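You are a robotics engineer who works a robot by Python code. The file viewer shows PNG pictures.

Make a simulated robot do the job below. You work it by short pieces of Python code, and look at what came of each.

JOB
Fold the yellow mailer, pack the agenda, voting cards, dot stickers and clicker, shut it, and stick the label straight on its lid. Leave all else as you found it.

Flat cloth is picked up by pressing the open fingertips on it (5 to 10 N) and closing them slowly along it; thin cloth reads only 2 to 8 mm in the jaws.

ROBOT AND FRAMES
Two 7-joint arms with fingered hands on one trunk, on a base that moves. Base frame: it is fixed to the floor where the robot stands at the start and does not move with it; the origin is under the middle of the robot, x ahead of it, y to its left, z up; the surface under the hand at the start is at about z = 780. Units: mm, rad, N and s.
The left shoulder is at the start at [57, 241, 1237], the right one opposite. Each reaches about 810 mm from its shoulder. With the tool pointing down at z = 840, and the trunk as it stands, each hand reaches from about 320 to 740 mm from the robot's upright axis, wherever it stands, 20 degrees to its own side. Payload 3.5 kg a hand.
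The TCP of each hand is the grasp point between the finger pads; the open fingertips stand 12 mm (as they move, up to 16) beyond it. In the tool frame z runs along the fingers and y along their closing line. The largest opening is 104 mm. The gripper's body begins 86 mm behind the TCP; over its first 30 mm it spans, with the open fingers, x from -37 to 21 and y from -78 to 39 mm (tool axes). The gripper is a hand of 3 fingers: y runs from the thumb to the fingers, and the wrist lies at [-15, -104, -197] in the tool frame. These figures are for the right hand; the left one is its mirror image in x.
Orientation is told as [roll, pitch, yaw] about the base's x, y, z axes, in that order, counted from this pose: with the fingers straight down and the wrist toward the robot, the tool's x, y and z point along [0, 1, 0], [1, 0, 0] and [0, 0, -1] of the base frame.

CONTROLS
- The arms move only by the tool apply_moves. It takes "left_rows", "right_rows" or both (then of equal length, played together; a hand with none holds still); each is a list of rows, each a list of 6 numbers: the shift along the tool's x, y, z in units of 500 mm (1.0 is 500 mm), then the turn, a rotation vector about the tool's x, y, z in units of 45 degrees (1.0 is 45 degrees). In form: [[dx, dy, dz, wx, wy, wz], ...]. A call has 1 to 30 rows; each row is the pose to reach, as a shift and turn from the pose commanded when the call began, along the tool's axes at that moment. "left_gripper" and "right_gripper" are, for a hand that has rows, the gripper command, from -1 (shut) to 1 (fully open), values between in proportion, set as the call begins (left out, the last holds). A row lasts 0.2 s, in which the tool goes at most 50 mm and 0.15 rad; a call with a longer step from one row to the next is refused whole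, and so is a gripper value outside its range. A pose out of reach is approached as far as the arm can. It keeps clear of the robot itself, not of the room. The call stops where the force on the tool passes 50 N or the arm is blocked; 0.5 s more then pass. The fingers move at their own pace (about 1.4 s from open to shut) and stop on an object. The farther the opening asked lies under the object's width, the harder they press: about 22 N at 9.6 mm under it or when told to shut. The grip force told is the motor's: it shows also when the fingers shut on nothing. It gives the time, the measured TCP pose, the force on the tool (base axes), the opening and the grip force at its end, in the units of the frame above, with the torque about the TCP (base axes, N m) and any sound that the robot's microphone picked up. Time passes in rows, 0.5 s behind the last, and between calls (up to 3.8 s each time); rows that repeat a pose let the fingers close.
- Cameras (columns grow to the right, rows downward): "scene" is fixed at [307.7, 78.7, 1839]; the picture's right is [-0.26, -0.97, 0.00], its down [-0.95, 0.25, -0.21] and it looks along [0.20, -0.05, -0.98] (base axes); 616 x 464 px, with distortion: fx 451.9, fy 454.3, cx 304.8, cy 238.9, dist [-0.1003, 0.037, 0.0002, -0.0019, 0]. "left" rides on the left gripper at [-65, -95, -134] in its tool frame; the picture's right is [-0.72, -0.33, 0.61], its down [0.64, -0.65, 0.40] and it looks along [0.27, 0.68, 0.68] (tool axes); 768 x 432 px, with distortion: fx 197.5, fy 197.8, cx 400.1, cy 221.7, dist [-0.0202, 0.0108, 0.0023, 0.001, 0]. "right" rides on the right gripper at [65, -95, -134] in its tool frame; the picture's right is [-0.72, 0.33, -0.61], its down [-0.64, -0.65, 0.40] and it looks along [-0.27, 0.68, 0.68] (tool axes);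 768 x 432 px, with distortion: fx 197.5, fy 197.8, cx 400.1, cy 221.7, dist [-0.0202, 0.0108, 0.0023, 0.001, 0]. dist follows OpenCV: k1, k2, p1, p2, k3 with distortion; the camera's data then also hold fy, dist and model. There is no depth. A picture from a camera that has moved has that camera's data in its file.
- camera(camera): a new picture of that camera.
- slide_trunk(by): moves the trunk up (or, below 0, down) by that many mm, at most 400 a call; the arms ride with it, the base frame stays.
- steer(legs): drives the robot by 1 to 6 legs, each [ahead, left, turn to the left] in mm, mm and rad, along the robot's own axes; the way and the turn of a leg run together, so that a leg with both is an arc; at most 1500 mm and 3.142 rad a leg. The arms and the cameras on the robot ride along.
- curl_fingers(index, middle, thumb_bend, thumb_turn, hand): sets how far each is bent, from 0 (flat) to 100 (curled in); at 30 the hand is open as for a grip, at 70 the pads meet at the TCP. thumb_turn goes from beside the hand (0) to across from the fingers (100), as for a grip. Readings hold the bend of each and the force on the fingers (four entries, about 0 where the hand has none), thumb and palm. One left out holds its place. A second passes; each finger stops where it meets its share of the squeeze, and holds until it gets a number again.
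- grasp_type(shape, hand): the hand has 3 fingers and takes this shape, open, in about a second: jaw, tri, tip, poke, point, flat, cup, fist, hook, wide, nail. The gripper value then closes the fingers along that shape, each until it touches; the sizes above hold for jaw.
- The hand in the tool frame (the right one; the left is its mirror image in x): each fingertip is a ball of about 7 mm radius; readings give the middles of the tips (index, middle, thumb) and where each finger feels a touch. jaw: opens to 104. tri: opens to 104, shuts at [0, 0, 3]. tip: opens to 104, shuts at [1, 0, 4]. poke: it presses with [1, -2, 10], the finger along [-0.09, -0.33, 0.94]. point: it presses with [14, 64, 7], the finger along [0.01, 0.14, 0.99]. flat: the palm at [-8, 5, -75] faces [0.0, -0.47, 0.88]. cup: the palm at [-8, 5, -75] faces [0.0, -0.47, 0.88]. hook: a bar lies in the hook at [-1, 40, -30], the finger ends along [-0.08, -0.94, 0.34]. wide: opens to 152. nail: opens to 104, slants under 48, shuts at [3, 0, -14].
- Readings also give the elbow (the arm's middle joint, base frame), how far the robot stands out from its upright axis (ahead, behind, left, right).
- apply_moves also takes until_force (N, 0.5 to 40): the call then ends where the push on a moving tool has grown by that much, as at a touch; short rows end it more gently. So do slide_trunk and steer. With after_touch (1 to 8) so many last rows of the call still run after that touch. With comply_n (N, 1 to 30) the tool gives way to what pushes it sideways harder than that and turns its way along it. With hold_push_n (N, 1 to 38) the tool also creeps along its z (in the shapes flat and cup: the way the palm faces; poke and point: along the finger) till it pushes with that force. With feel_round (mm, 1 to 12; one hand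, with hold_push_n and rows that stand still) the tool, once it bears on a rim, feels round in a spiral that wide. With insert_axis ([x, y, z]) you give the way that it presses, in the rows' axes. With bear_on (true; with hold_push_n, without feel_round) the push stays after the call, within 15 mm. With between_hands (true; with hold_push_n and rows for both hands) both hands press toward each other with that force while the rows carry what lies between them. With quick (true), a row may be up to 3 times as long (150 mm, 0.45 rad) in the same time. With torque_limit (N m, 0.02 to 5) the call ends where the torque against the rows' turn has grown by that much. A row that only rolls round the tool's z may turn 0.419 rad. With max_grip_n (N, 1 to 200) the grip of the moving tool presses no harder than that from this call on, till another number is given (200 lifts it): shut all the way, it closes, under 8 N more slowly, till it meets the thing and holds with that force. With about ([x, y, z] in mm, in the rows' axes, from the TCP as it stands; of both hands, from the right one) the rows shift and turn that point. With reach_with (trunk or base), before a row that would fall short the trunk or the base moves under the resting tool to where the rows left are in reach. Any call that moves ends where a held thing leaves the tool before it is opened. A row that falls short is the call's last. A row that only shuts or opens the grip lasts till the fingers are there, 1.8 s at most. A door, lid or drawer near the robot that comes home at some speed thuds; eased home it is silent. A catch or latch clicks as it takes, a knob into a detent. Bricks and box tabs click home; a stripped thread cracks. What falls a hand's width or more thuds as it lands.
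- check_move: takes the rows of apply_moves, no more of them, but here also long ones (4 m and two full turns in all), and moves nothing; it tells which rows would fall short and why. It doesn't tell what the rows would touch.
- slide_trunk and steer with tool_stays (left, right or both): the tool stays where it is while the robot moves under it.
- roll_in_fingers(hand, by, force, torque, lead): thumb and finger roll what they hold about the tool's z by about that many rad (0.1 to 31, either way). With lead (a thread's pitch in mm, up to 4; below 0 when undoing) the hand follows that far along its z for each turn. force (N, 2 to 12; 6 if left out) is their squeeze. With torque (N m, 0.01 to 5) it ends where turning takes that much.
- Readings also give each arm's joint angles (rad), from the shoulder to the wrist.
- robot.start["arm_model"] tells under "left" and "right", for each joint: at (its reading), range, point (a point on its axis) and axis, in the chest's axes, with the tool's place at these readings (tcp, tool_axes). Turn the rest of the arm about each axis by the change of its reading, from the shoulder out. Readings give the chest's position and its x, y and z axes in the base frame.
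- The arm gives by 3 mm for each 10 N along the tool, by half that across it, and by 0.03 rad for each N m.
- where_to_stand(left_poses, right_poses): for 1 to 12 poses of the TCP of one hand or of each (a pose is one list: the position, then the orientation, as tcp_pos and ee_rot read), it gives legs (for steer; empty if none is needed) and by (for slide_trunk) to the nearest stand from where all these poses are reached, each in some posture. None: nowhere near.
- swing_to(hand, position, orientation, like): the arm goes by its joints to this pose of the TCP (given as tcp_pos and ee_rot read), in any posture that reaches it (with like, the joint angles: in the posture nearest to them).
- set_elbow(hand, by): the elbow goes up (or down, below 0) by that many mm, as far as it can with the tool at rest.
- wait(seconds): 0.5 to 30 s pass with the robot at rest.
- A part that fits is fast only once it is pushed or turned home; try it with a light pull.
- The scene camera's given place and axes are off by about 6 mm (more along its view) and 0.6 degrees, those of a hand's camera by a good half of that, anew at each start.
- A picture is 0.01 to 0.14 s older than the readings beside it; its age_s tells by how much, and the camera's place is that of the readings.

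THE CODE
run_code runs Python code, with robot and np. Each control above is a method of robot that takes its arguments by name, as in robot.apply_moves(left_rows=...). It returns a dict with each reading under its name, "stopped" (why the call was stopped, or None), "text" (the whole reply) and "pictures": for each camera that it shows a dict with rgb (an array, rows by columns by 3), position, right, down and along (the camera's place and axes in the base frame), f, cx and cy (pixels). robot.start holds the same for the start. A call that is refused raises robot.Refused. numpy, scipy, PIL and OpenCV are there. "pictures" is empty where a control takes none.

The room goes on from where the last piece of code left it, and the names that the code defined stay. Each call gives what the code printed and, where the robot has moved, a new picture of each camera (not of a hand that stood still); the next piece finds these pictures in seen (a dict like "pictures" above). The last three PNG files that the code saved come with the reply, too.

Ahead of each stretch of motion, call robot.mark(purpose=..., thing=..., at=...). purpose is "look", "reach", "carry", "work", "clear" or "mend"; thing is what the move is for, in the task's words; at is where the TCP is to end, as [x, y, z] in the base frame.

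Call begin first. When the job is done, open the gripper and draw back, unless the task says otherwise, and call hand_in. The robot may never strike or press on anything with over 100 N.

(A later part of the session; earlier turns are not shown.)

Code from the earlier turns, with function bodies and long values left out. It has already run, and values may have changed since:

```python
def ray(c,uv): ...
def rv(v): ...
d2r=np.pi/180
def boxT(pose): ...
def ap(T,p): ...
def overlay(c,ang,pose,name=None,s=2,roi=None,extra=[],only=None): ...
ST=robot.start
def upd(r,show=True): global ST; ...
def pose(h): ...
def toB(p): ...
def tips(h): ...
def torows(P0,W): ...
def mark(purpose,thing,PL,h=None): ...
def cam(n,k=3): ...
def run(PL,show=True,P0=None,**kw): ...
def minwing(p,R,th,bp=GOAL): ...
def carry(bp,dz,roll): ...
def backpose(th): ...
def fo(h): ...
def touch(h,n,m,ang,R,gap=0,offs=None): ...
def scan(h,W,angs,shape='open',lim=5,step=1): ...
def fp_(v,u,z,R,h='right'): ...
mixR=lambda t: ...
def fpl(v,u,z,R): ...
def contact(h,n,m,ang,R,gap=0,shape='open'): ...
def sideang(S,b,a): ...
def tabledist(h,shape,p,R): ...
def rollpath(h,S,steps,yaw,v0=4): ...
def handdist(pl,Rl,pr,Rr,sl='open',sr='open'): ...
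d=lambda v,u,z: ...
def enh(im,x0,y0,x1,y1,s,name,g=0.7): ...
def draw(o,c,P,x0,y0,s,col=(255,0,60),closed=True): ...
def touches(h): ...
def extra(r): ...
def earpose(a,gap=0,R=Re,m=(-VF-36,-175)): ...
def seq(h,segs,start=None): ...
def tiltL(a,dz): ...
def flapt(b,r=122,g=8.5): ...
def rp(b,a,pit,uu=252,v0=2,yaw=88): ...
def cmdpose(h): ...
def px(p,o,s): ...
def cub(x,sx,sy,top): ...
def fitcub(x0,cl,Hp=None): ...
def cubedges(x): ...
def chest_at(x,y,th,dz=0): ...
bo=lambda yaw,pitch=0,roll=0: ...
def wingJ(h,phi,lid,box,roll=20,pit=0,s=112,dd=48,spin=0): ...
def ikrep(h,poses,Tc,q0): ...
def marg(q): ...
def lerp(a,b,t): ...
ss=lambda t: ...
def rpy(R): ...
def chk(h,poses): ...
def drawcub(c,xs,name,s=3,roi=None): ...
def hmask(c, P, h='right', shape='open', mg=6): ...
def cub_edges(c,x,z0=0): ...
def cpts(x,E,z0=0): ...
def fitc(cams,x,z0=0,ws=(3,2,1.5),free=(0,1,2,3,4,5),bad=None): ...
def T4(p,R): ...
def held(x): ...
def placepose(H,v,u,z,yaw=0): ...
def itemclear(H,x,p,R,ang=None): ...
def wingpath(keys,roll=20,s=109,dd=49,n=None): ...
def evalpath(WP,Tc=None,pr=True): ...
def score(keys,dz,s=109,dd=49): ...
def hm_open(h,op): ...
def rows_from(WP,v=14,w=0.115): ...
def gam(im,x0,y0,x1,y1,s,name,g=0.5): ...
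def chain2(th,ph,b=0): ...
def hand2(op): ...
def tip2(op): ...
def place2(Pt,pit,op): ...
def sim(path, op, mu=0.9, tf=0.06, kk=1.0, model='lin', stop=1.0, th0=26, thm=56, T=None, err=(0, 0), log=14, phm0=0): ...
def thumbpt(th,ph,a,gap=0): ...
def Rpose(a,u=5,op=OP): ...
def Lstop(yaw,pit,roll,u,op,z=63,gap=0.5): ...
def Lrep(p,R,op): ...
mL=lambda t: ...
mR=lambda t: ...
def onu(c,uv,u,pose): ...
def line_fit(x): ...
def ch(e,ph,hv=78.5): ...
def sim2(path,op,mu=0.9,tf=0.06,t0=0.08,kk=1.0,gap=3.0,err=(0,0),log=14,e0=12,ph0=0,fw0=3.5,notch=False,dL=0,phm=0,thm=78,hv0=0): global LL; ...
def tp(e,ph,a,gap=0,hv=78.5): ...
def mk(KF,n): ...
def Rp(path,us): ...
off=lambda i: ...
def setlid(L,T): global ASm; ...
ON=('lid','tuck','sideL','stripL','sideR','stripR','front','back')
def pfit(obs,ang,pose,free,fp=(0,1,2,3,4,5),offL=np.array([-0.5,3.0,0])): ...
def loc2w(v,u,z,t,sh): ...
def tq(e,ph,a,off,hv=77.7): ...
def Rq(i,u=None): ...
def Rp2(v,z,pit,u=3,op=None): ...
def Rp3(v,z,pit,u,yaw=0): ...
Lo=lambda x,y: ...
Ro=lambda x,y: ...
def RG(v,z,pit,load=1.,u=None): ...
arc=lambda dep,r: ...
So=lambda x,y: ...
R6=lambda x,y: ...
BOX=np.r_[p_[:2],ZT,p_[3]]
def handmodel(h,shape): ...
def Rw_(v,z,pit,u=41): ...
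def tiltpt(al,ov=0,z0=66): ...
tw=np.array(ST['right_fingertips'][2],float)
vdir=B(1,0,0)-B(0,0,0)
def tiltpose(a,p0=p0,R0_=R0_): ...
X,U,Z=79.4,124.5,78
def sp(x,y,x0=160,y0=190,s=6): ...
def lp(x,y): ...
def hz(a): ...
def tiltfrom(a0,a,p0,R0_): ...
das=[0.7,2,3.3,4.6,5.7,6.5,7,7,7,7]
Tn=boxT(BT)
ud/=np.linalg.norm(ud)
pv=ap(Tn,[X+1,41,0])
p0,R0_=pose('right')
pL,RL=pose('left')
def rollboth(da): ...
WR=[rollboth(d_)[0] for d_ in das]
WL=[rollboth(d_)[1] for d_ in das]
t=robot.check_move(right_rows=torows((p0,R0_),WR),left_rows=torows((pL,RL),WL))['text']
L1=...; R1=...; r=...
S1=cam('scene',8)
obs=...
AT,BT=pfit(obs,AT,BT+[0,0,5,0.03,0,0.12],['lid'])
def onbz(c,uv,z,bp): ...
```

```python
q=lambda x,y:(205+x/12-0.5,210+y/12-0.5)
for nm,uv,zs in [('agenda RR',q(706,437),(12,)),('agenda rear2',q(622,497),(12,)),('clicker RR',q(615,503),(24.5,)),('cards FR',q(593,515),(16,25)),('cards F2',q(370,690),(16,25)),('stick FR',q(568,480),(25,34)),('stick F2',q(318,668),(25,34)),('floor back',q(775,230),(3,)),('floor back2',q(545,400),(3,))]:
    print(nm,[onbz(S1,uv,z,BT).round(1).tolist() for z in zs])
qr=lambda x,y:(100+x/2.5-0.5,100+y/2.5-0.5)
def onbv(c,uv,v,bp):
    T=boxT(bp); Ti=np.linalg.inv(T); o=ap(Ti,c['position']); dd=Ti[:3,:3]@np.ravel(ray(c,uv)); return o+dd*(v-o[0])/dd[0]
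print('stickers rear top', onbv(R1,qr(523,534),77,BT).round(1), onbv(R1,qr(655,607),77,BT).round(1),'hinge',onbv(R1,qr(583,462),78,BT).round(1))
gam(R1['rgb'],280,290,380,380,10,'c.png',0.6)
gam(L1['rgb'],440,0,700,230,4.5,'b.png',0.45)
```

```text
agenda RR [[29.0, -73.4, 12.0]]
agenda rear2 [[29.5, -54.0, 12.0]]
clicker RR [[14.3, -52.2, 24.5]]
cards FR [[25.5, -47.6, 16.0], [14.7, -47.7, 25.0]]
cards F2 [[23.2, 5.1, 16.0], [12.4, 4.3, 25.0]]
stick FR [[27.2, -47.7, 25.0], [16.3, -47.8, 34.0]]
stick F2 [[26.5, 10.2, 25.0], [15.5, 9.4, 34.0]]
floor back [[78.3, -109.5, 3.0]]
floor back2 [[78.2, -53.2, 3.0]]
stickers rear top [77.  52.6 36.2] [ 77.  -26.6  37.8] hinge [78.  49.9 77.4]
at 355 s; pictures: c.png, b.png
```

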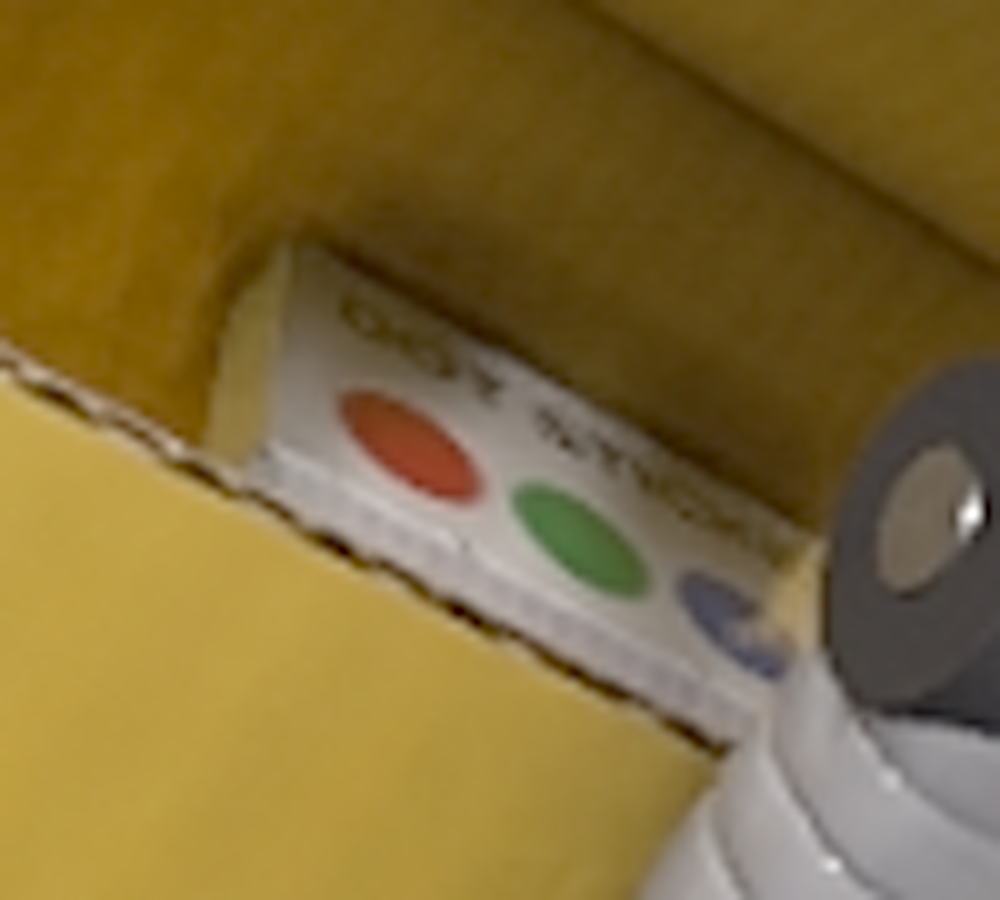

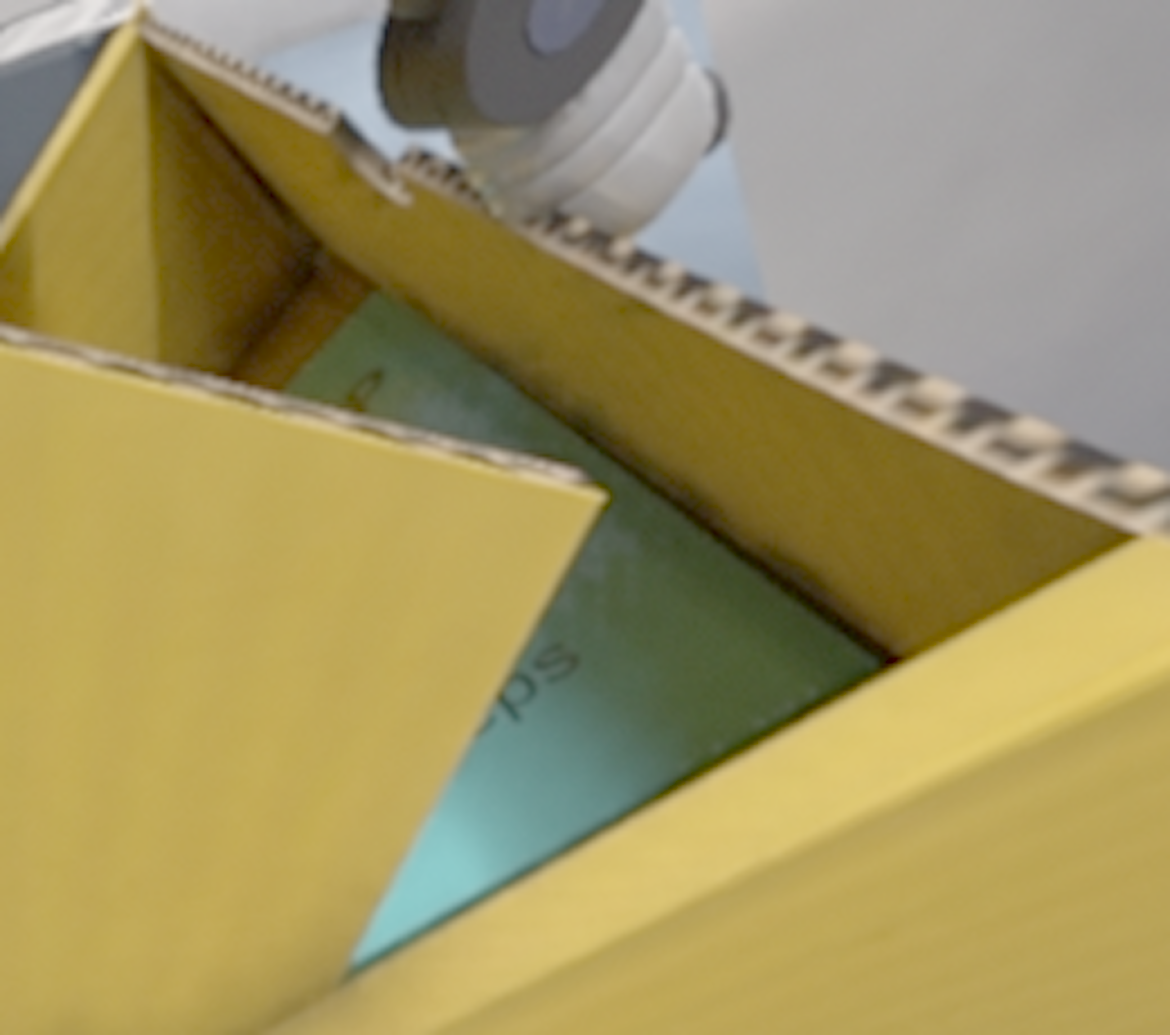

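```python
Tn=boxT(BT); ud=Tn[:3,1].copy(); ud[2]=0; ud/=np.linalg.norm(ud)
pv=ap(Tn,[X+1,41,0]); print(toB(pv).round(1)); pv[2]=BOX[2]
p0,R0_=pose('right'); pL,RL=pose('left')
das=[0.8,2.3,4,5.7,7.4,9,10.5,12,13,13.7,14,14,14,14]
for dmax in (14,22):
    WR=[rollboth(d_*dmax/14)[0] for d_ in das]; WL=[rollboth(d_*dmax/14)[1] for d_ in das]
    t=robot.check_move(right_rows=torows((p0,R0_),WR),left_rows=torows((pL,RL),WL))['text']; print(t)
    S_,N_=handmodel('left',98); Wd=WL[-1][0]+S_[:,:3]@WL[-1][1].T; print('L min z',(Wd[:,2]-S_[:,3]-BOX[2]).min().round(1))
    print(toB(WL[-1][0]).round(1),toB(WR[-1][0]).round(1))
```

```text
[47.5 41.5  0.2]
left hand would fall short: row 5, 6, 7, 8, 9, 10, 11, 12, 13, 14 (row 5: the arm is stretched; short by 5.0 mm and 0.035 rad; the last pose is in reach with the trunk moved by -150.0 mm; with reach_with the robot looks for a place from which the rows are in reach)
left fingertips at the last pose, as now bent (base frame): [[565.0, 272.0, 820.0], [578.0, 278.0, 810.0], [499.0, 363.0, 832.0]]
right fingertips at the last pose, as now bent (base frame): [[621.0, 298.0, 977.0], [628.0, 283.0, 976.0], [470.0, 233.0, 950.0]]
L min z 22.9
[98.1 96.5 46.2] [ 86.1  41.8 169.8]
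left hand would fall short: row 4, 5, 6, 7, 8, 9, 10, 11, 12, 13, 14 (row 4: the arm is stretched; short by 5.0 mm and 0.07 rad; the last pose is in reach with the trunk moved by -200.0 mm; with reach_with the robot looks for a place from which the rows are in reach)
left fingertips at the last pose, as now bent (base frame): [[569.0, 274.0, 811.0], [582.0, 279.0, 800.0], [506.0, 366.0, 827.0]]
right fingertips at the last pose, as now bent (base frame): [[646.0, 308.0, 959.0], [653.0, 292.0, 958.0], [493.0, 242.0, 955.0]]
L min z 12.3
[104.   96.6  38.6] [109.3  42.  162.8]
at 355 s; pictures: scene
```

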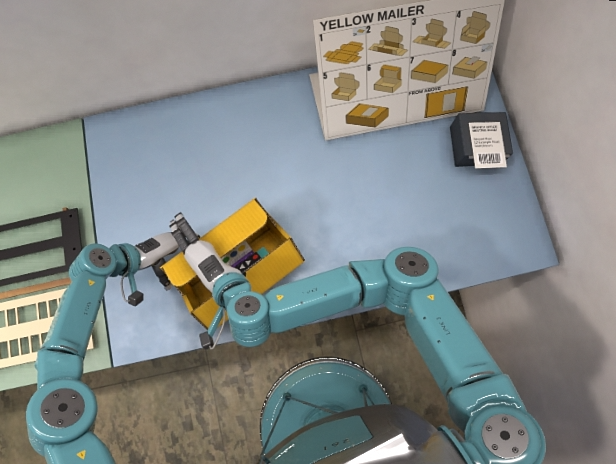

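```python
vd=np.cross(ud,[0,0,1.0]); print(vd,vdir)
def rollboth2(da,k):
    (a,b),(c,d_)=rollboth(da); return (a-vd*k*da,b),(c-vd*k*da,d_)
for dmax in (14,20):
  for k in (2,3,4):
    WR=[rollboth2(d_*dmax/14,k)[0] for d_ in das]; WL=[rollboth2(d_*dmax/14,k)[1] for d_ in das]
    t=robot.check_move(right_rows=torows((p0,R0_),WR),left_rows=torows((pL,RL),WL))['text']; print(dmax,k,t.split('\n')[0][:150], (pv-vd*k*dmax).round(0))
```

```text
[ 0.928  0.371 -0.   ] [0.932 0.363 0.   ]
14 2 left hand would fall short: row 8, 9, 10, 11, 12, 13, 14 (row 8: the arm is stretched; short by 3.0 mm and 0.052 rad; the last pose is in reach with t [485. 240. 781.]
14 3 every row is in reach [472. 234. 781.]
14 4 every row is in reach [459. 229. 781.]
20 2 left hand would fall short: row 6, 7, 8, 9, 10, 11, 12, 13, 14 (row 6: the arm is stretched; short by 4.0 mm and 0.07 rad; the last pose is in reach w [474. 235. 781.]
20 3 left hand would fall short: row 8, 9, 10, 11, 12, 13, 14 (row 8: the arm is stretched; short by 7.0 mm and 0.052 rad; the last pose is in reach with t [455. 228. 781.]
20 4 every row is in reach [437. 220. 781.]
at 355 s; pictures: scene
```

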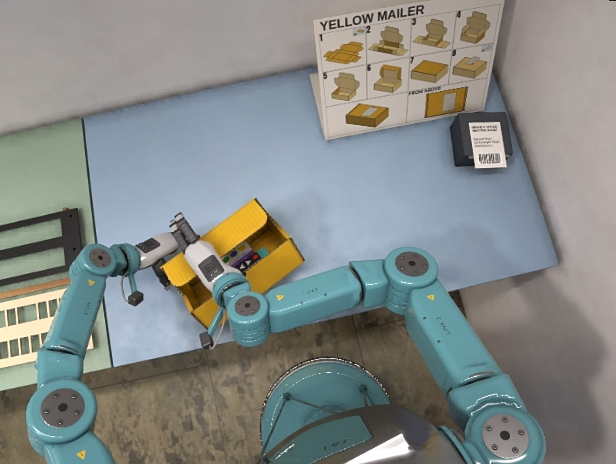

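```python
ss=lambda t:t*t*(3-2*t)
das=[14*ss(t) for t in np.linspace(0,1,12)[1:]]+[14]*3
WR=[rollboth2(d_,4)[0] for d_ in das]; WL=[rollboth2(d_,4)[1] for d_ in das]
t=robot.check_move(right_rows=torows((p0,R0_),WR),left_rows=torows((pL,RL),WL))['text']; print(t[:40])
KEEP=dict(p0=p0,R0=R0_,pL=pL,RL=RL,pv=pv.copy(),ud=ud.copy(),vd=vd.copy(),BT=BT.copy())
if t.startswith('every row'):
    PL={'right':WR,'left':WL}; mark('mend','yellow mailer',PL,'right')
    r=run(PL,P0={'right':(p0,R0_),'left':(pL,RL)})
    print(toB(tips('right')).round(1), toB(tips('left')+0).round(1))
    print(ST['right_touch'],ST['left_touch'])
    R1=cam('right');L1=cam('left');S1=cam('scene',5)
    gam(R1['rgb'],100,100,560,432,2.5,'a.png',0.5)
    gam(L1['rgb'],300,0,768,432,2.2,'b.png',0.6)
    gam(S1['rgb'],160,190,320,350,6,'c.png',0.7)
```

```text
every row is in reach
left fingertips at
t 357.9 stopped: None {}
  l box [41.6 95.6 44.1] rot [-0.56  0.12 -0.89] F [6.2, 2.4, -4.6] T [0.21, 0.15, 0.32] open 98.5 grip 0.2 ff [7.5, 0.1, 0.0, 0.1, 0.0, 0.1] q [ 1.46  0.21 -2.19  0.6  -0.28  1.09  2.18]
  r box [ 33.2  40.  168.8] rot [ 0.   -0.16  0.37] F [-4.4, -1.5, 4.3] T [-0.15, 0.47, 0.05] open 152.1 grip 0.1 ff [0.0, 0.0, 0.0, 0.0, 7.8, 0.1] q [ 1.14  0.16 -1.23  1.72  0.3  -1.52  1.12]
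[[111.7  46.3 195.5]
 [112.4  28.7 194.8]
 [-52.   39.8 171. ]] [[ 53.3  39.   37.8]
 [ 66.1  42.9  28. ]
 [ 21.9 151.3  50.4]]
[None, None, [-0.1, -80.0, -12.6]] [[-11.0, 54.3, -4.3], None, None]
at 358 s; pictures: scene, right, left, a.png, b.png, c.png
```

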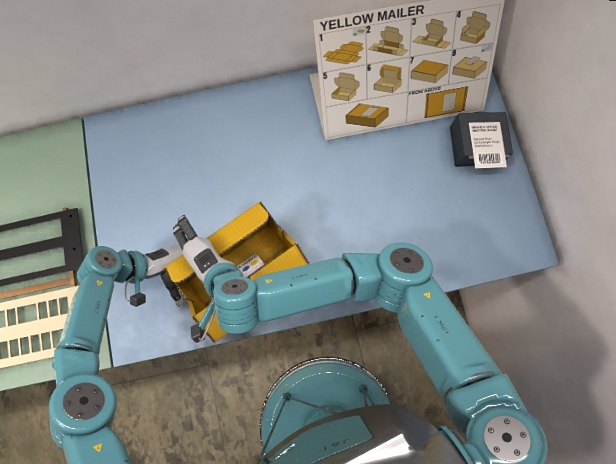

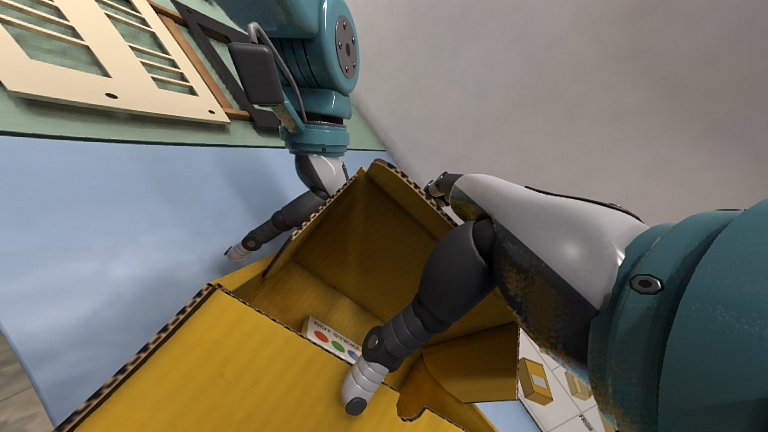

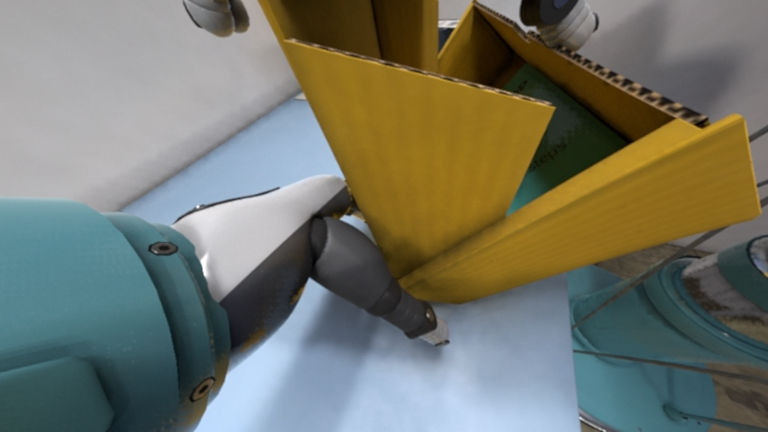

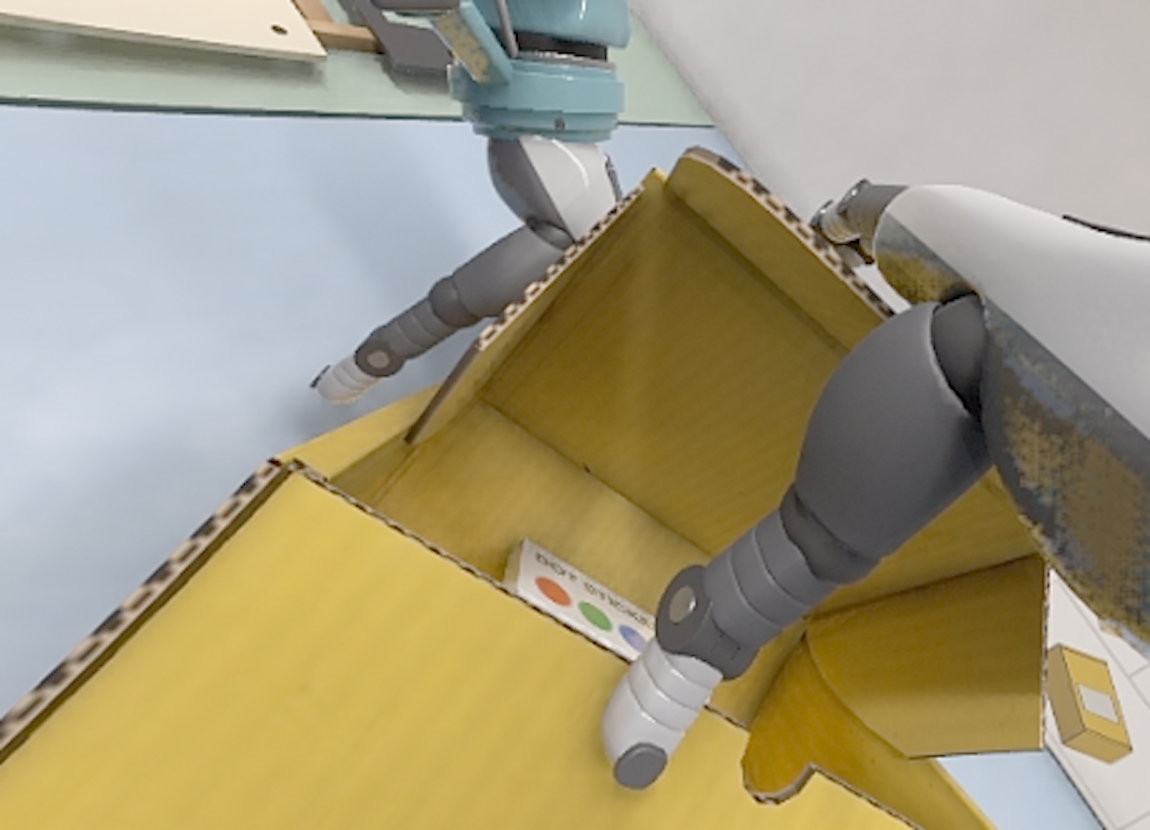

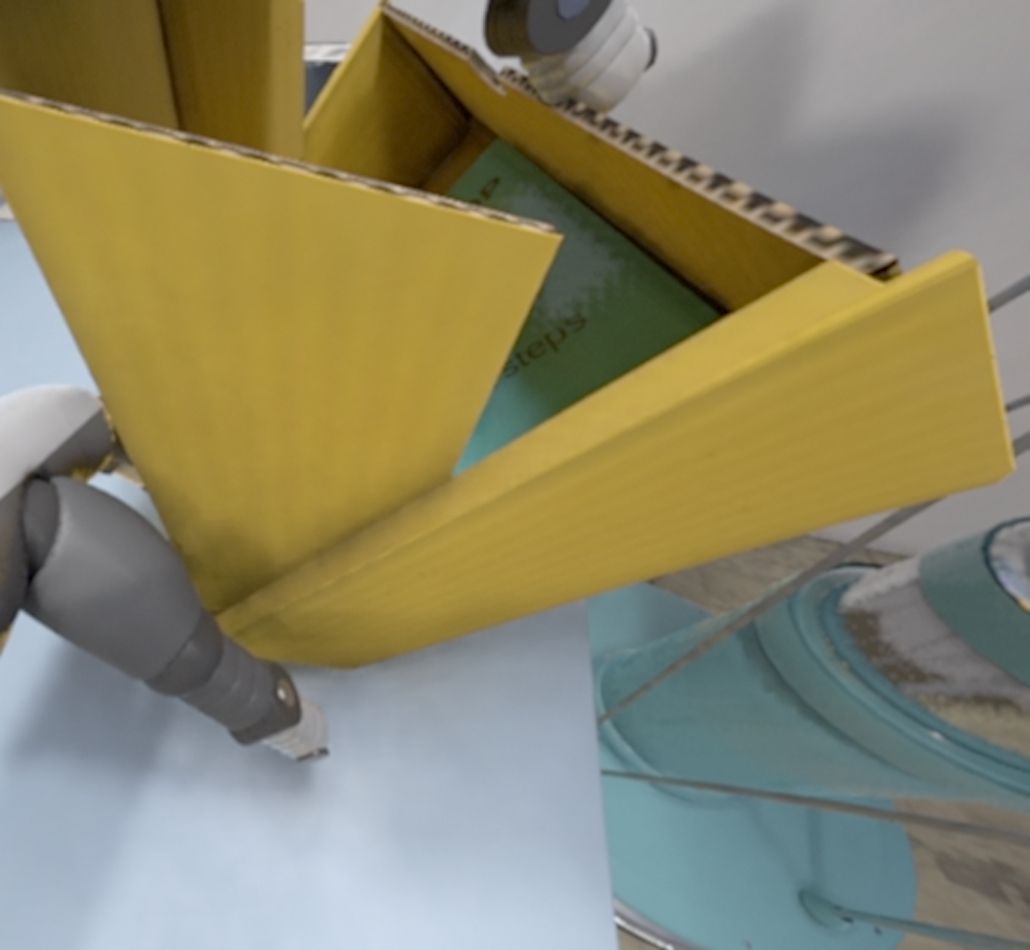

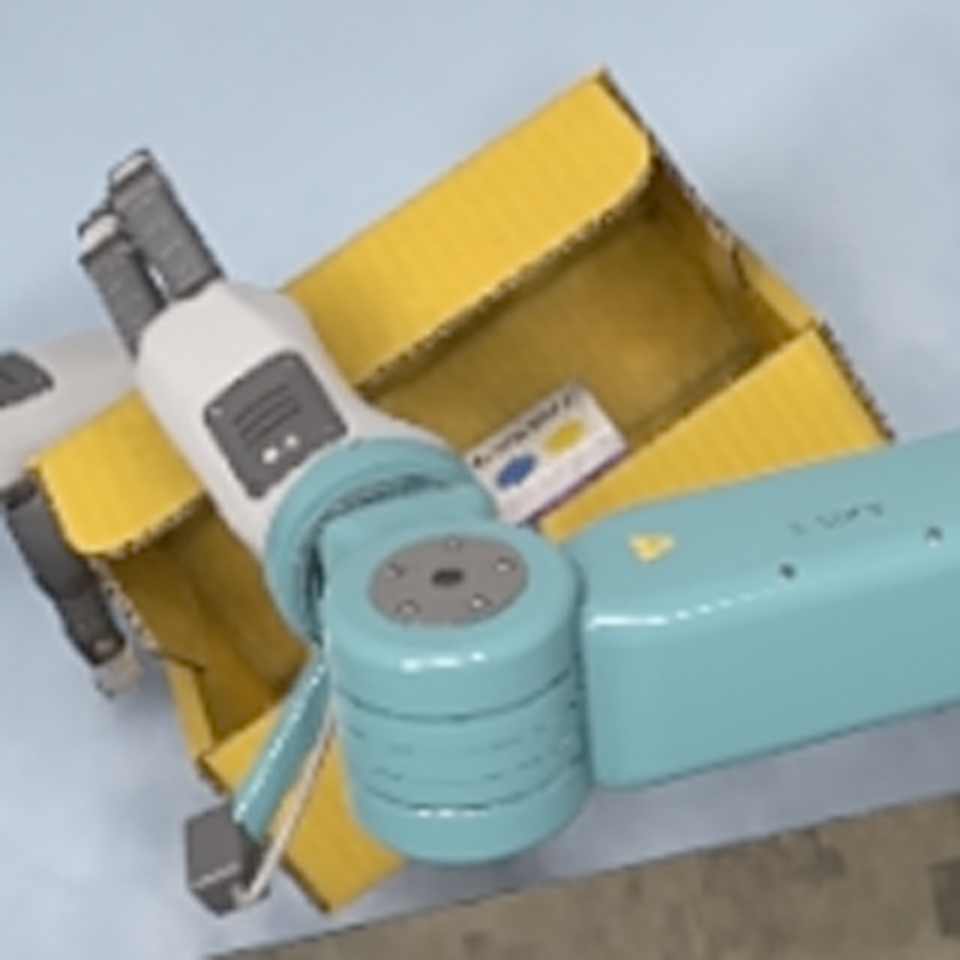

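```python
obs=[(S1,'floor',[-X-1,-U,Z],sp(822,318)),(S1,'floor',[-X-1,U,Z],sp(196,762)),
(S1,'floor',[-X-1,U,0],sp(328,914)),
(S1,'lid',[310.3,-112,0],sp(603,66)),(S1,'lid',[310.3,112,0],sp(26,462)),
(L1,'floor',[X,U,0],lp(350,667)),(L1,'floor',[-X-1,U,0],lp(1014,474)),(L1,'floor',[-X-1,U,Z],lp(975,254))]
AT,BT=pfit(obs,AT,BT+[-35,-14,12,0,0,0.24],['lid']); print(np.degrees(BT[3:]))
Tn=boxT(BT); print('rear bottom',ap(Tn,[[X+1,124,0],[X+1,41,0],[X+1,-124,0]]).round(1))
ud=KEEP['ud']; pv=ap(Tn,[X+1,41,0]); pv[2]=BOX[2]
p0,R0_=pose('right'); pL,RL=pose('left')
for dmax,k in ((8,3),(8,4),(8,5),(11,4),(11,5)):
    das=[dmax*ss(t) for t in np.linspace(0,1,8)[1:]]+[dmax]*3
    WR=[rollboth2(d_,k)[0] for d_ in das]; WL=[rollboth2(d_,k)[1] for d_ in das]
    t=robot.check_move(right_rows=torows((p0,R0_),WR),left_rows=torows((pL,RL),WL))['text']; print(dmax,k,t.split('\n')[0][:150], (pv-vd*k*dmax).round(0))
    S_,N_=handmodel('left',98); Wd=WL[-1][0]+S_[:,:3]@WL[-1][1].T; print('   L min z',(Wd[:,2]-S_[:,3]-BOX[2]).min().round(1))
L1=cam('left',6); gam(L1['rgb'],440,0,700,230,4.5,'b.png',0.45)
```

```text
[431.314 171.796 844.069   0.346  -0.021   0.905] {'lid': 52.7} res [0.4 0.7 0.9 1.  0.7 1.  2.4 1.7]
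[19.821 -1.178 51.871]
rear bottom [[435.2 304.2 778.6]
 [464.  226.4 780.1]
 [521.3  71.7 783. ]]
8 3 every row is in reach [442. 217. 781.]
   L min z 10.9
8 4 every row is in reach [434. 215. 781.]
   L min z 10.9
8 5 every row is in reach [427. 212. 781.]
   L min z 10.9
11 4 every row is in reach [423. 210. 781.]
   L min z 7.1
11 5 every row is in reach [413. 206. 781.]
   L min z 7.1
at 358 s; pictures: scene, b.png
```

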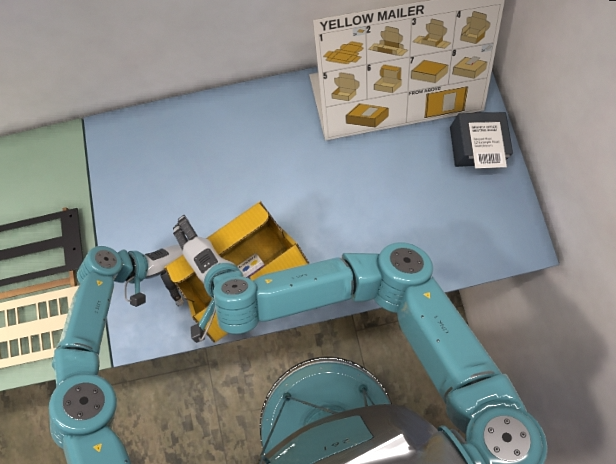

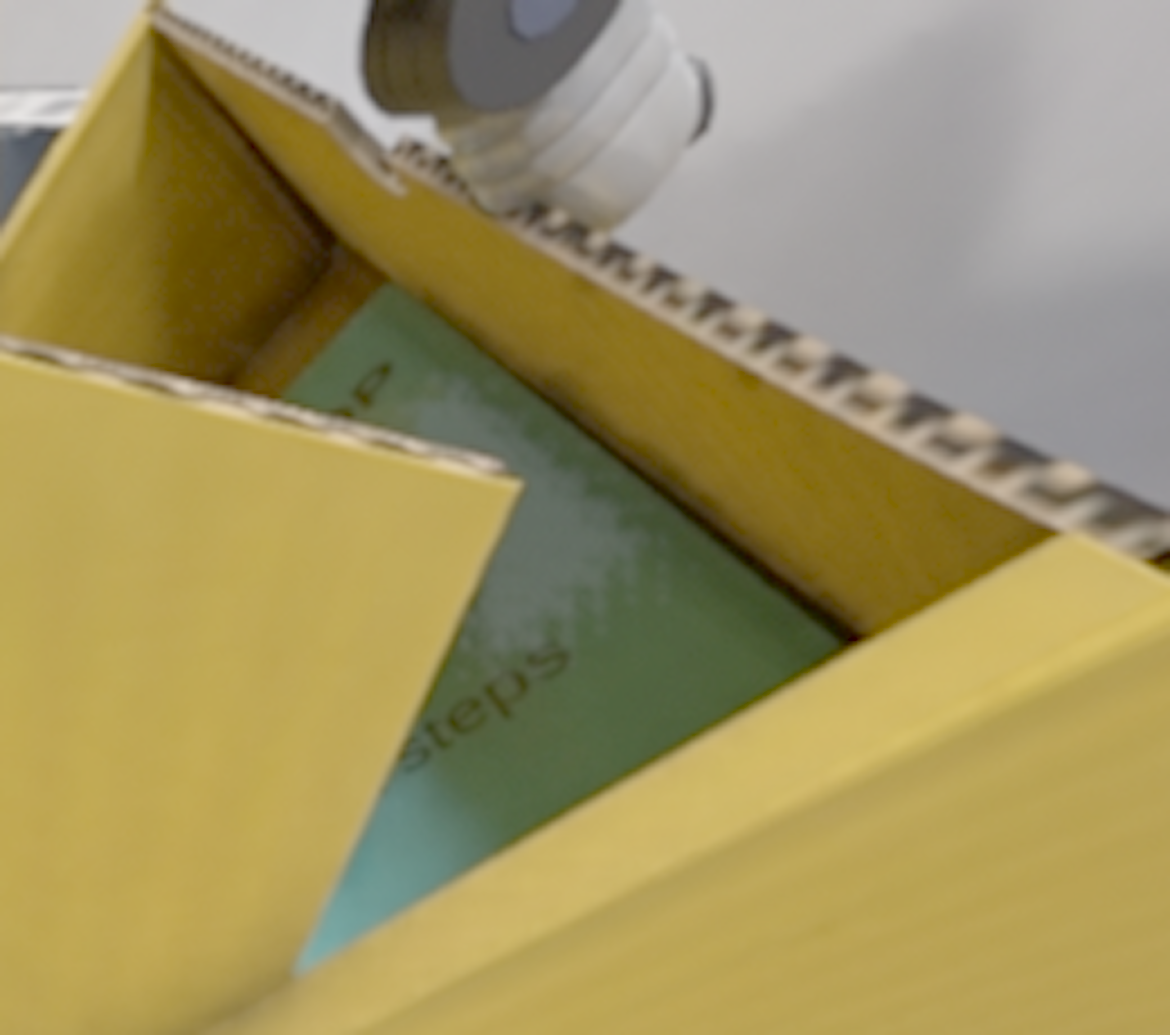

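```python
dmax,k=8.5,3.6
das=[dmax*ss(t) for t in np.linspace(0,1,7)[1:]]+[dmax]*3
WR=[rollboth2(d_,k)[0] for d_ in das]; WL=[rollboth2(d_,k)[1] for d_ in das]
t=robot.check_move(right_rows=torows((p0,R0_),WR),left_rows=torows((pL,RL),WL))['text']; print(t[:40])
KEEP2=dict(p0=p0,R0=R0_,pL=pL,RL=RL,pv=pv.copy(),BT=BT.copy())
if t.startswith('every row'):
    PL={'right':WR,'left':WL}; mark('mend','yellow mailer',PL,'right')
    r=run(PL,P0={'right':(p0,R0_),'left':(pL,RL)})
    print(toB(tips('right')).round(1), toB(tips('left')+0).round(1))
    print(ST['right_touch'],ST['left_touch'])
    R1=cam('right');L1=cam('left');S1=cam('scene',5)
    gam(R1['rgb'],100,100,560,432,2.5,'a.png',0.5)
    gam(L1['rgb'],300,0,768,432,2.2,'b.png',0.6)
    gam(S1['rgb'],160,190,320,350,6,'c.png',0.7)
```

```text
every row is in reach
left fingertips at
t 359.9 stopped: None {}
  l box [17.7 97.1 36. ] rot [-0.69  0.18 -0.9 ] F [5.7, 1.8, -5.5] T [0.23, 0.18, 0.29] open 96.8 grip 0.1 ff [7.2, 0.0, 0.0, 0.0, 0.1, 0.0] q [ 1.38  0.14 -2.18  0.43 -0.25  1.26  2.22]
  r box [ 26.8  39.7 163.1] rot [-0.   -0.02  0.37] F [-3.0, -2.5, 5.0] T [-0.13, 0.34, 0.06] open 152.1 grip 0.0 ff [0.1, 0.0, 0.0, 0.0, 6.4, 0.1] q [ 1.16  0.12 -1.19  1.63  0.44 -1.56  1.05]
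[[108.4  46.1 178.3]
 [109.   28.5 177.6]
 [-57.1  39.5 177.4]] [[ 28.3  39.1  26. ]
 [ 39.7  44.6  16.1]
 [ -0.9 152.7  45.5]]
[None, None, [0.1, -79.0, -11.6]] [[-11.5, 55.2, -3.8], None, None]
at 361 s; pictures: scene, right, left, a.png, b.png, c.png
```

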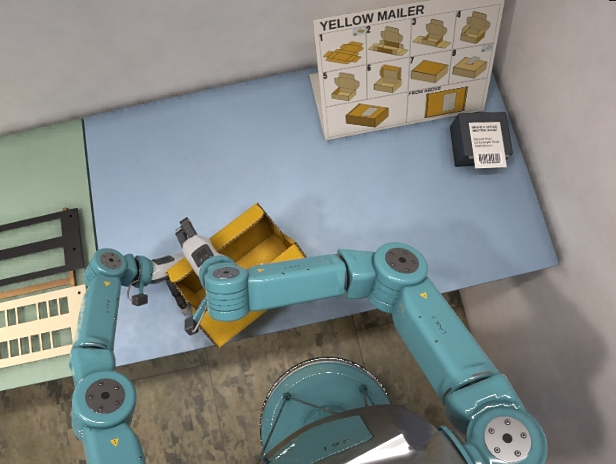

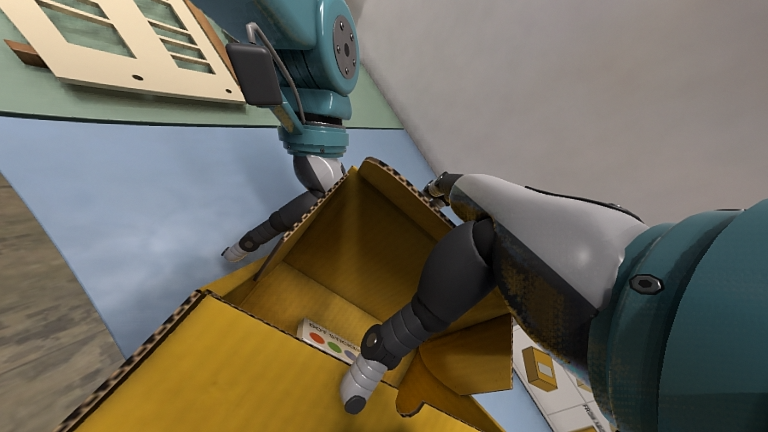

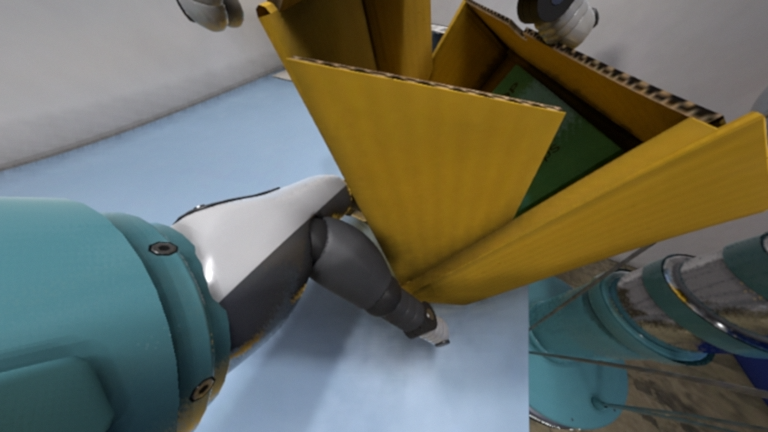

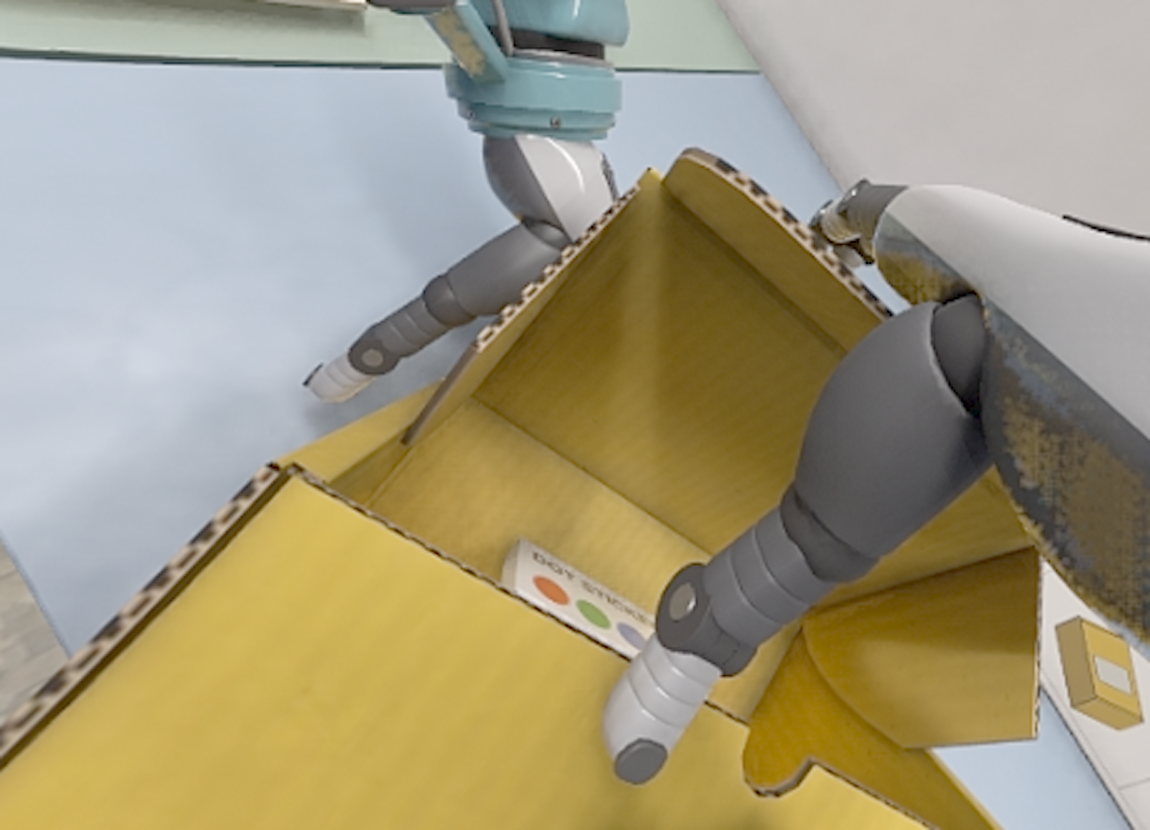

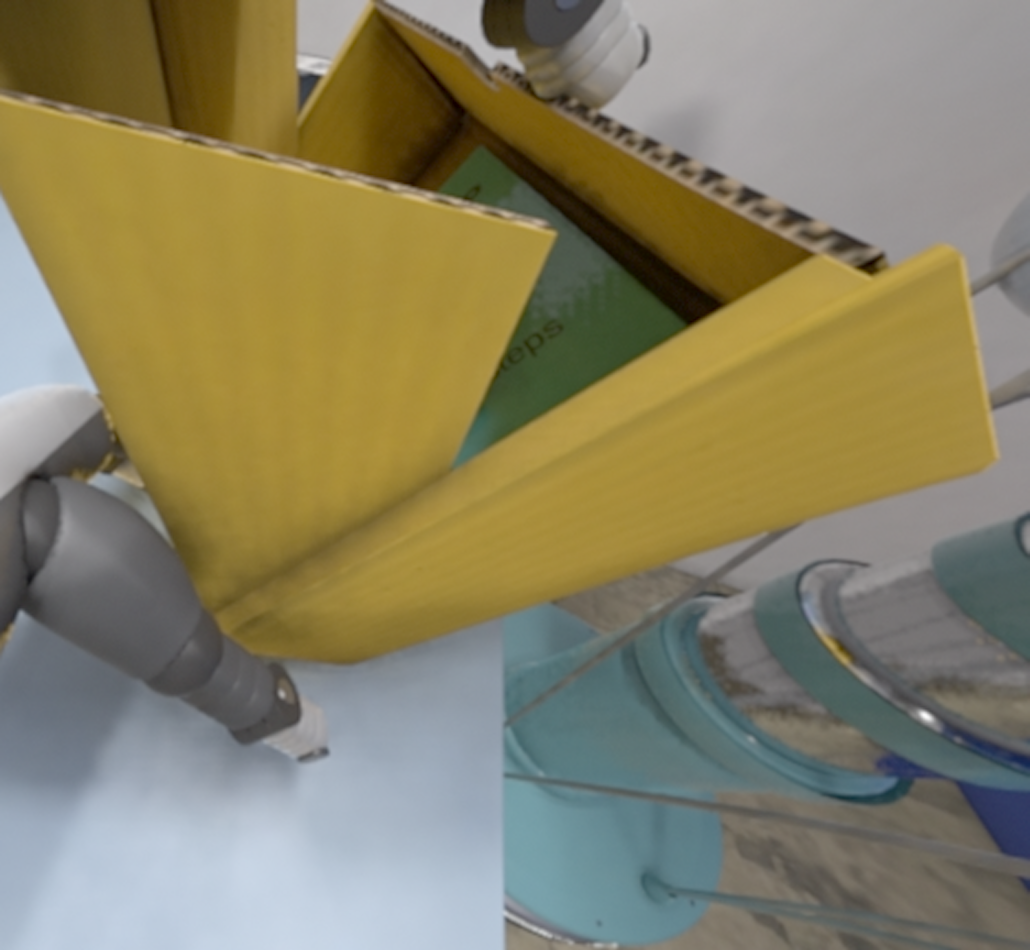

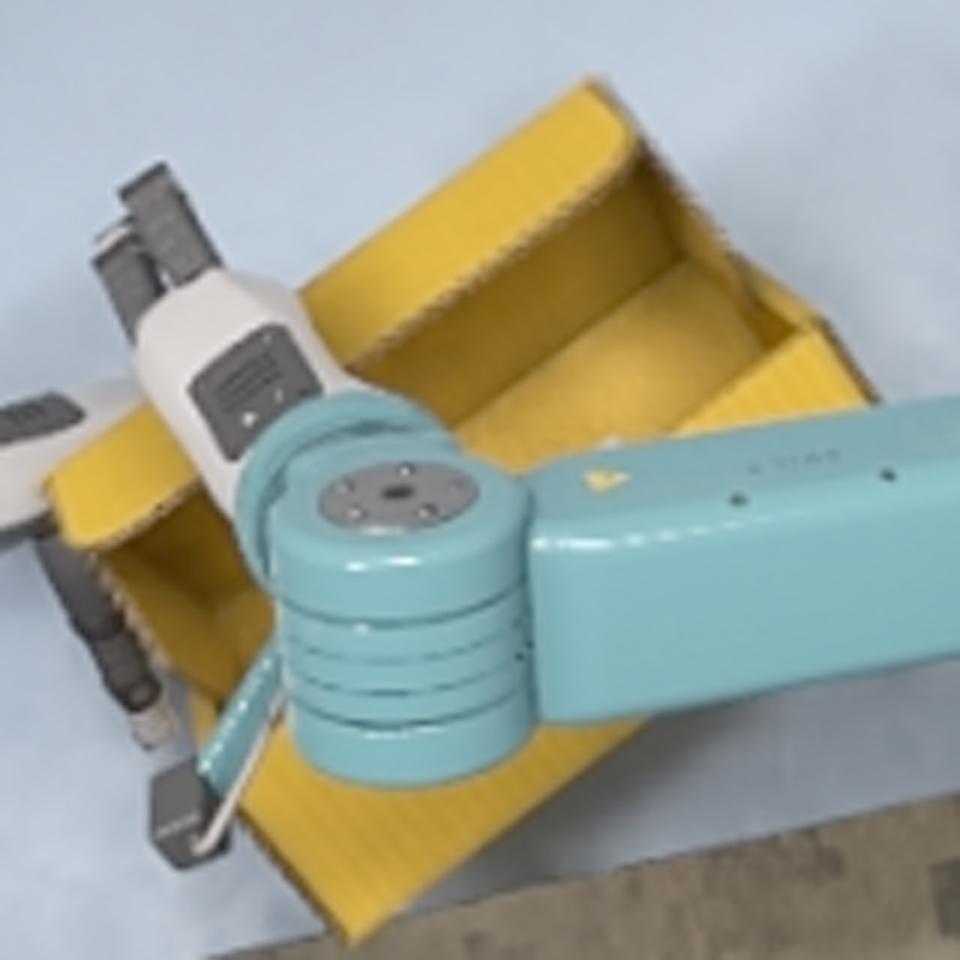

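```python
L1=cam('left',5); S1=cam('scene',5); gam(L1['rgb'],440,0,700,230,4.5,'b.png',0.45)
obs=[(S1,'floor',[-X-1,-U,Z],sp(828,316)),(S1,'floor',[-X-1,U,0],sp(350,948)),
(S1,'lid',[310.3,-112,0],sp(596,74)),(S1,'lid',[310.3,112,0],sp(38,484)),
(L1,'floor',[X,U,0],lp(348,664)),(L1,'floor',[-X-1,U,0],lp(997,462)),(L1,'floor',[-X-1,U,Z],lp(960,246))]
AT,BT=pfit(obs,AT,BT+[-20,-8,6,0,0,0.15],['lid']); print(np.degrees(BT[3:]))
Tn=boxT(BT); print('rear bottom',ap(Tn,[[X+1,124,0],[X+1,41,0],[X+1,-124,0]]).round(1))
pl=BT+[-0.5,3,0,0,0,0]
print('agenda',[onbz(L1,np.array(lp(*x))-0.5,12,pl).round(1) for x in ((483,145),(690,324))],'floor/wall',[onbz(L1,np.array(lp(*x))-0.5,3,pl).round(1) for x in ((468,112),(724,303))])
```

```text
[411.642 164.148 850.377   0.37   -0.021   1.057] {'lid': 52.3} res [1.2 1.  0.9 0.3 1.7 1.3 1.5]
[21.21  -1.222 60.578]
rear bottom [[402.7 292.8 778.2]
 [433.5 215.7 779.6]
 [494.8  62.6 782.5]]
agenda [array([-69. , -61.3,  12. ]), array([-69.3,  73.7,  12. ])] floor/wall [array([ -75.1, -107.2,    3. ]), array([-77.2,  67.6,   3. ])]
at 364 s; pictures: b.png
```

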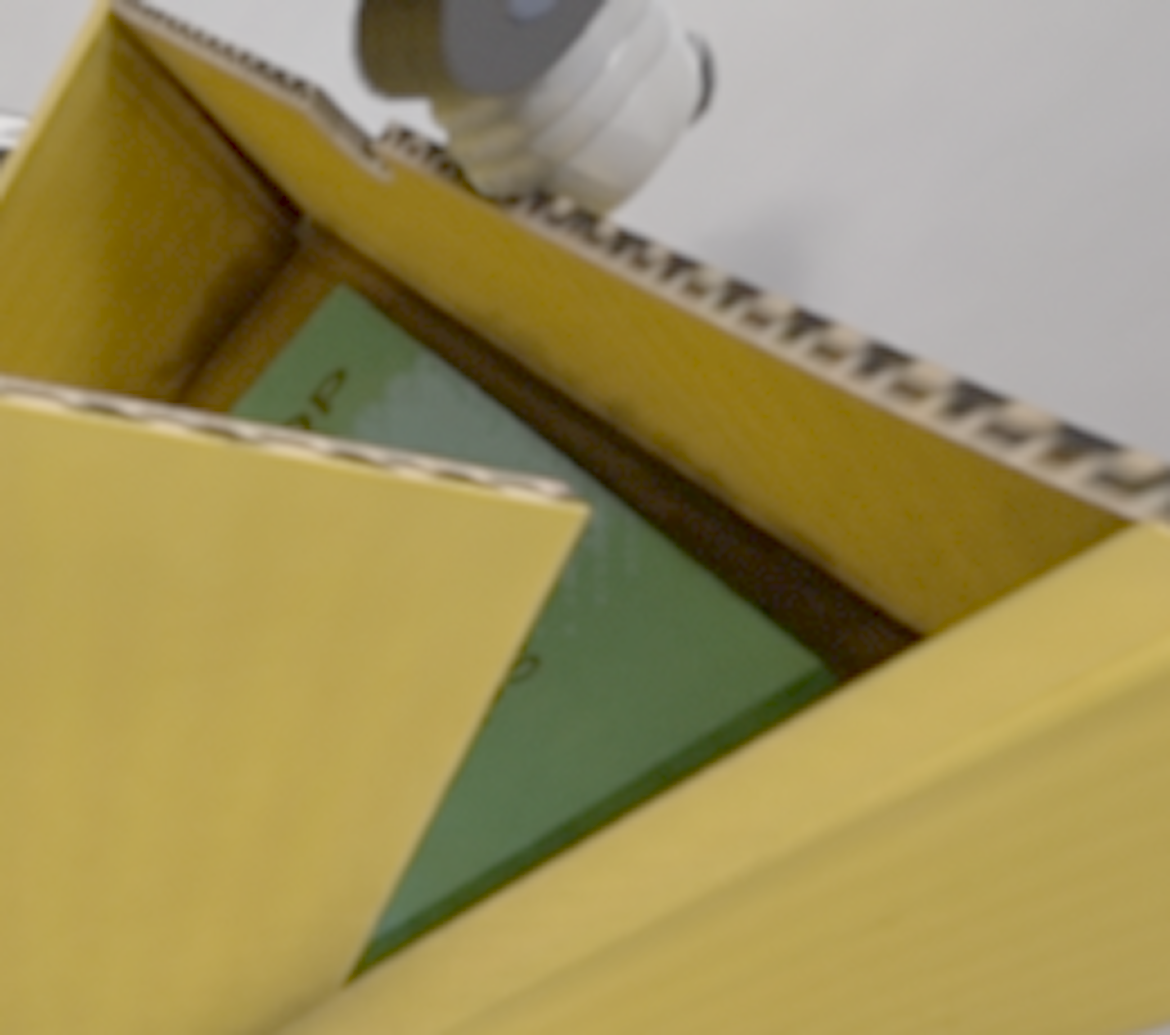

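```python
p0,R0_=pose('right'); pL,RL=pose('left'); a0=60.5
cL=np.array([-11.3,52,-4.0]); H0=pL+RL@cL; print('H0',toB(H0).round(1),hz(a0))
sfp=lambda x,k=3.0: k*np.log1p(np.exp(x/k))
def psi(a): return sfp(a-31)*29.5/sfp(a0-31)
vfin=93; v0=toB(H0)[0]
def vH(a): 
    t=sfp(psi(a)-3,3)/sfp(psi(a0)-3,3); return vfin+(v0-vfin)*t
def lower(a):
    H=H0+vd*(vH(a)-v0)+np.array([0,0,hz(max(a,0))-hz(a0)-2.0*(a0-a)/a0])
    Q=rv(ud*(a-a0)*d2r); QL=rv(ud*(psi(a)-psi(a0))*d2r)
    pd=rv(ud*a*d2r)@vd
    return (H+Q@(p0-H0)+pd*1.2*min(1,(a0-a)/10),Q@R0_),(H+QL@(pL-H0),QL@RL)
As=[a0+(-0.7-a0)*(0.35*t+0.65*ss(t)) for t in np.linspace(0,1,27)[1:]]+[-0.7]
WR=[lower(a)[0] for a in As]; WL=[lower(a)[1] for a in As]
t=robot.check_move(right_rows=torows((p0,R0_),WR),left_rows=torows((pL,RL),WL))['text']; print(t)
for a,(p,R),(q_,S_) in list(zip(As,WR,WL))[::3]+[(As[-1],WR[-1],WL[-1])]:
    print(round(a,1),'thumb',toB(p+R@tw).round(1),'Ltcp',toB(q_).round(1),'H',toB(q_+S_@cL).round(1),round(psi(a),1))
```

```text
H0 [27.2 44.6 37. ] 38.92669353581474
every row is in reach
left fingertips at the last pose, as now bent (base frame): [[550.0, 270.0, 846.0], [568.0, 274.0, 843.0], [484.0, 358.0, 848.0]]
right fingertips at the last pose, as now bent (base frame): [[472.0, 238.0, 989.0], [479.0, 223.0, 989.0], [401.0, 206.0, 843.0]]
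59.5 thumb [-56.5  40.7 176.6] Ltcp [20.2 97.1 36.9] H [29.7 44.6 38.1] 28.5
54.7 thumb [-55.6  40.7 173.6] Ltcp [32.3 97.2 41.4] H [41.7 44.7 43.3] 23.7
47.6 thumb [-53.1  40.7 167.3] Ltcp [50.  97.4 47.3] H [59.1 44.9 50.3] 16.6
39.1 thumb [-49.6  40.8 156.7] Ltcp [70.1 97.6 53.4] H [78.6 45.1 57.6] 8.3
29.9 thumb [-53.1  40.7 141.3] Ltcp [81.4 97.7 58.9] H [89.4 45.2 64.1] 1.6
20.7 thumb [-62.4  40.6 122.2] Ltcp [82.8 97.7 63.5] H [90.6 45.2 68.8] 0.1
12.2 thumb [-68.5  40.6 101.7] Ltcp [82.8 97.7 66.2] H [90.7 45.2 71.5] 0.0
5.1 thumb [-71.   40.6  82.9] Ltcp [82.8 97.7 67.2] H [90.7 45.2 72.5] 0.0
0.3 thumb [-71.3  40.6  69.3] Ltcp [82.8 97.7 67.2] H [90.7 45.2 72.5] 0.0
-0.7 thumb [-71.3  40.6  66.4] Ltcp [82.8 97.7 67.1] H [90.7 45.2 72.5] 0.0
at 366 s; pictures: scene
```

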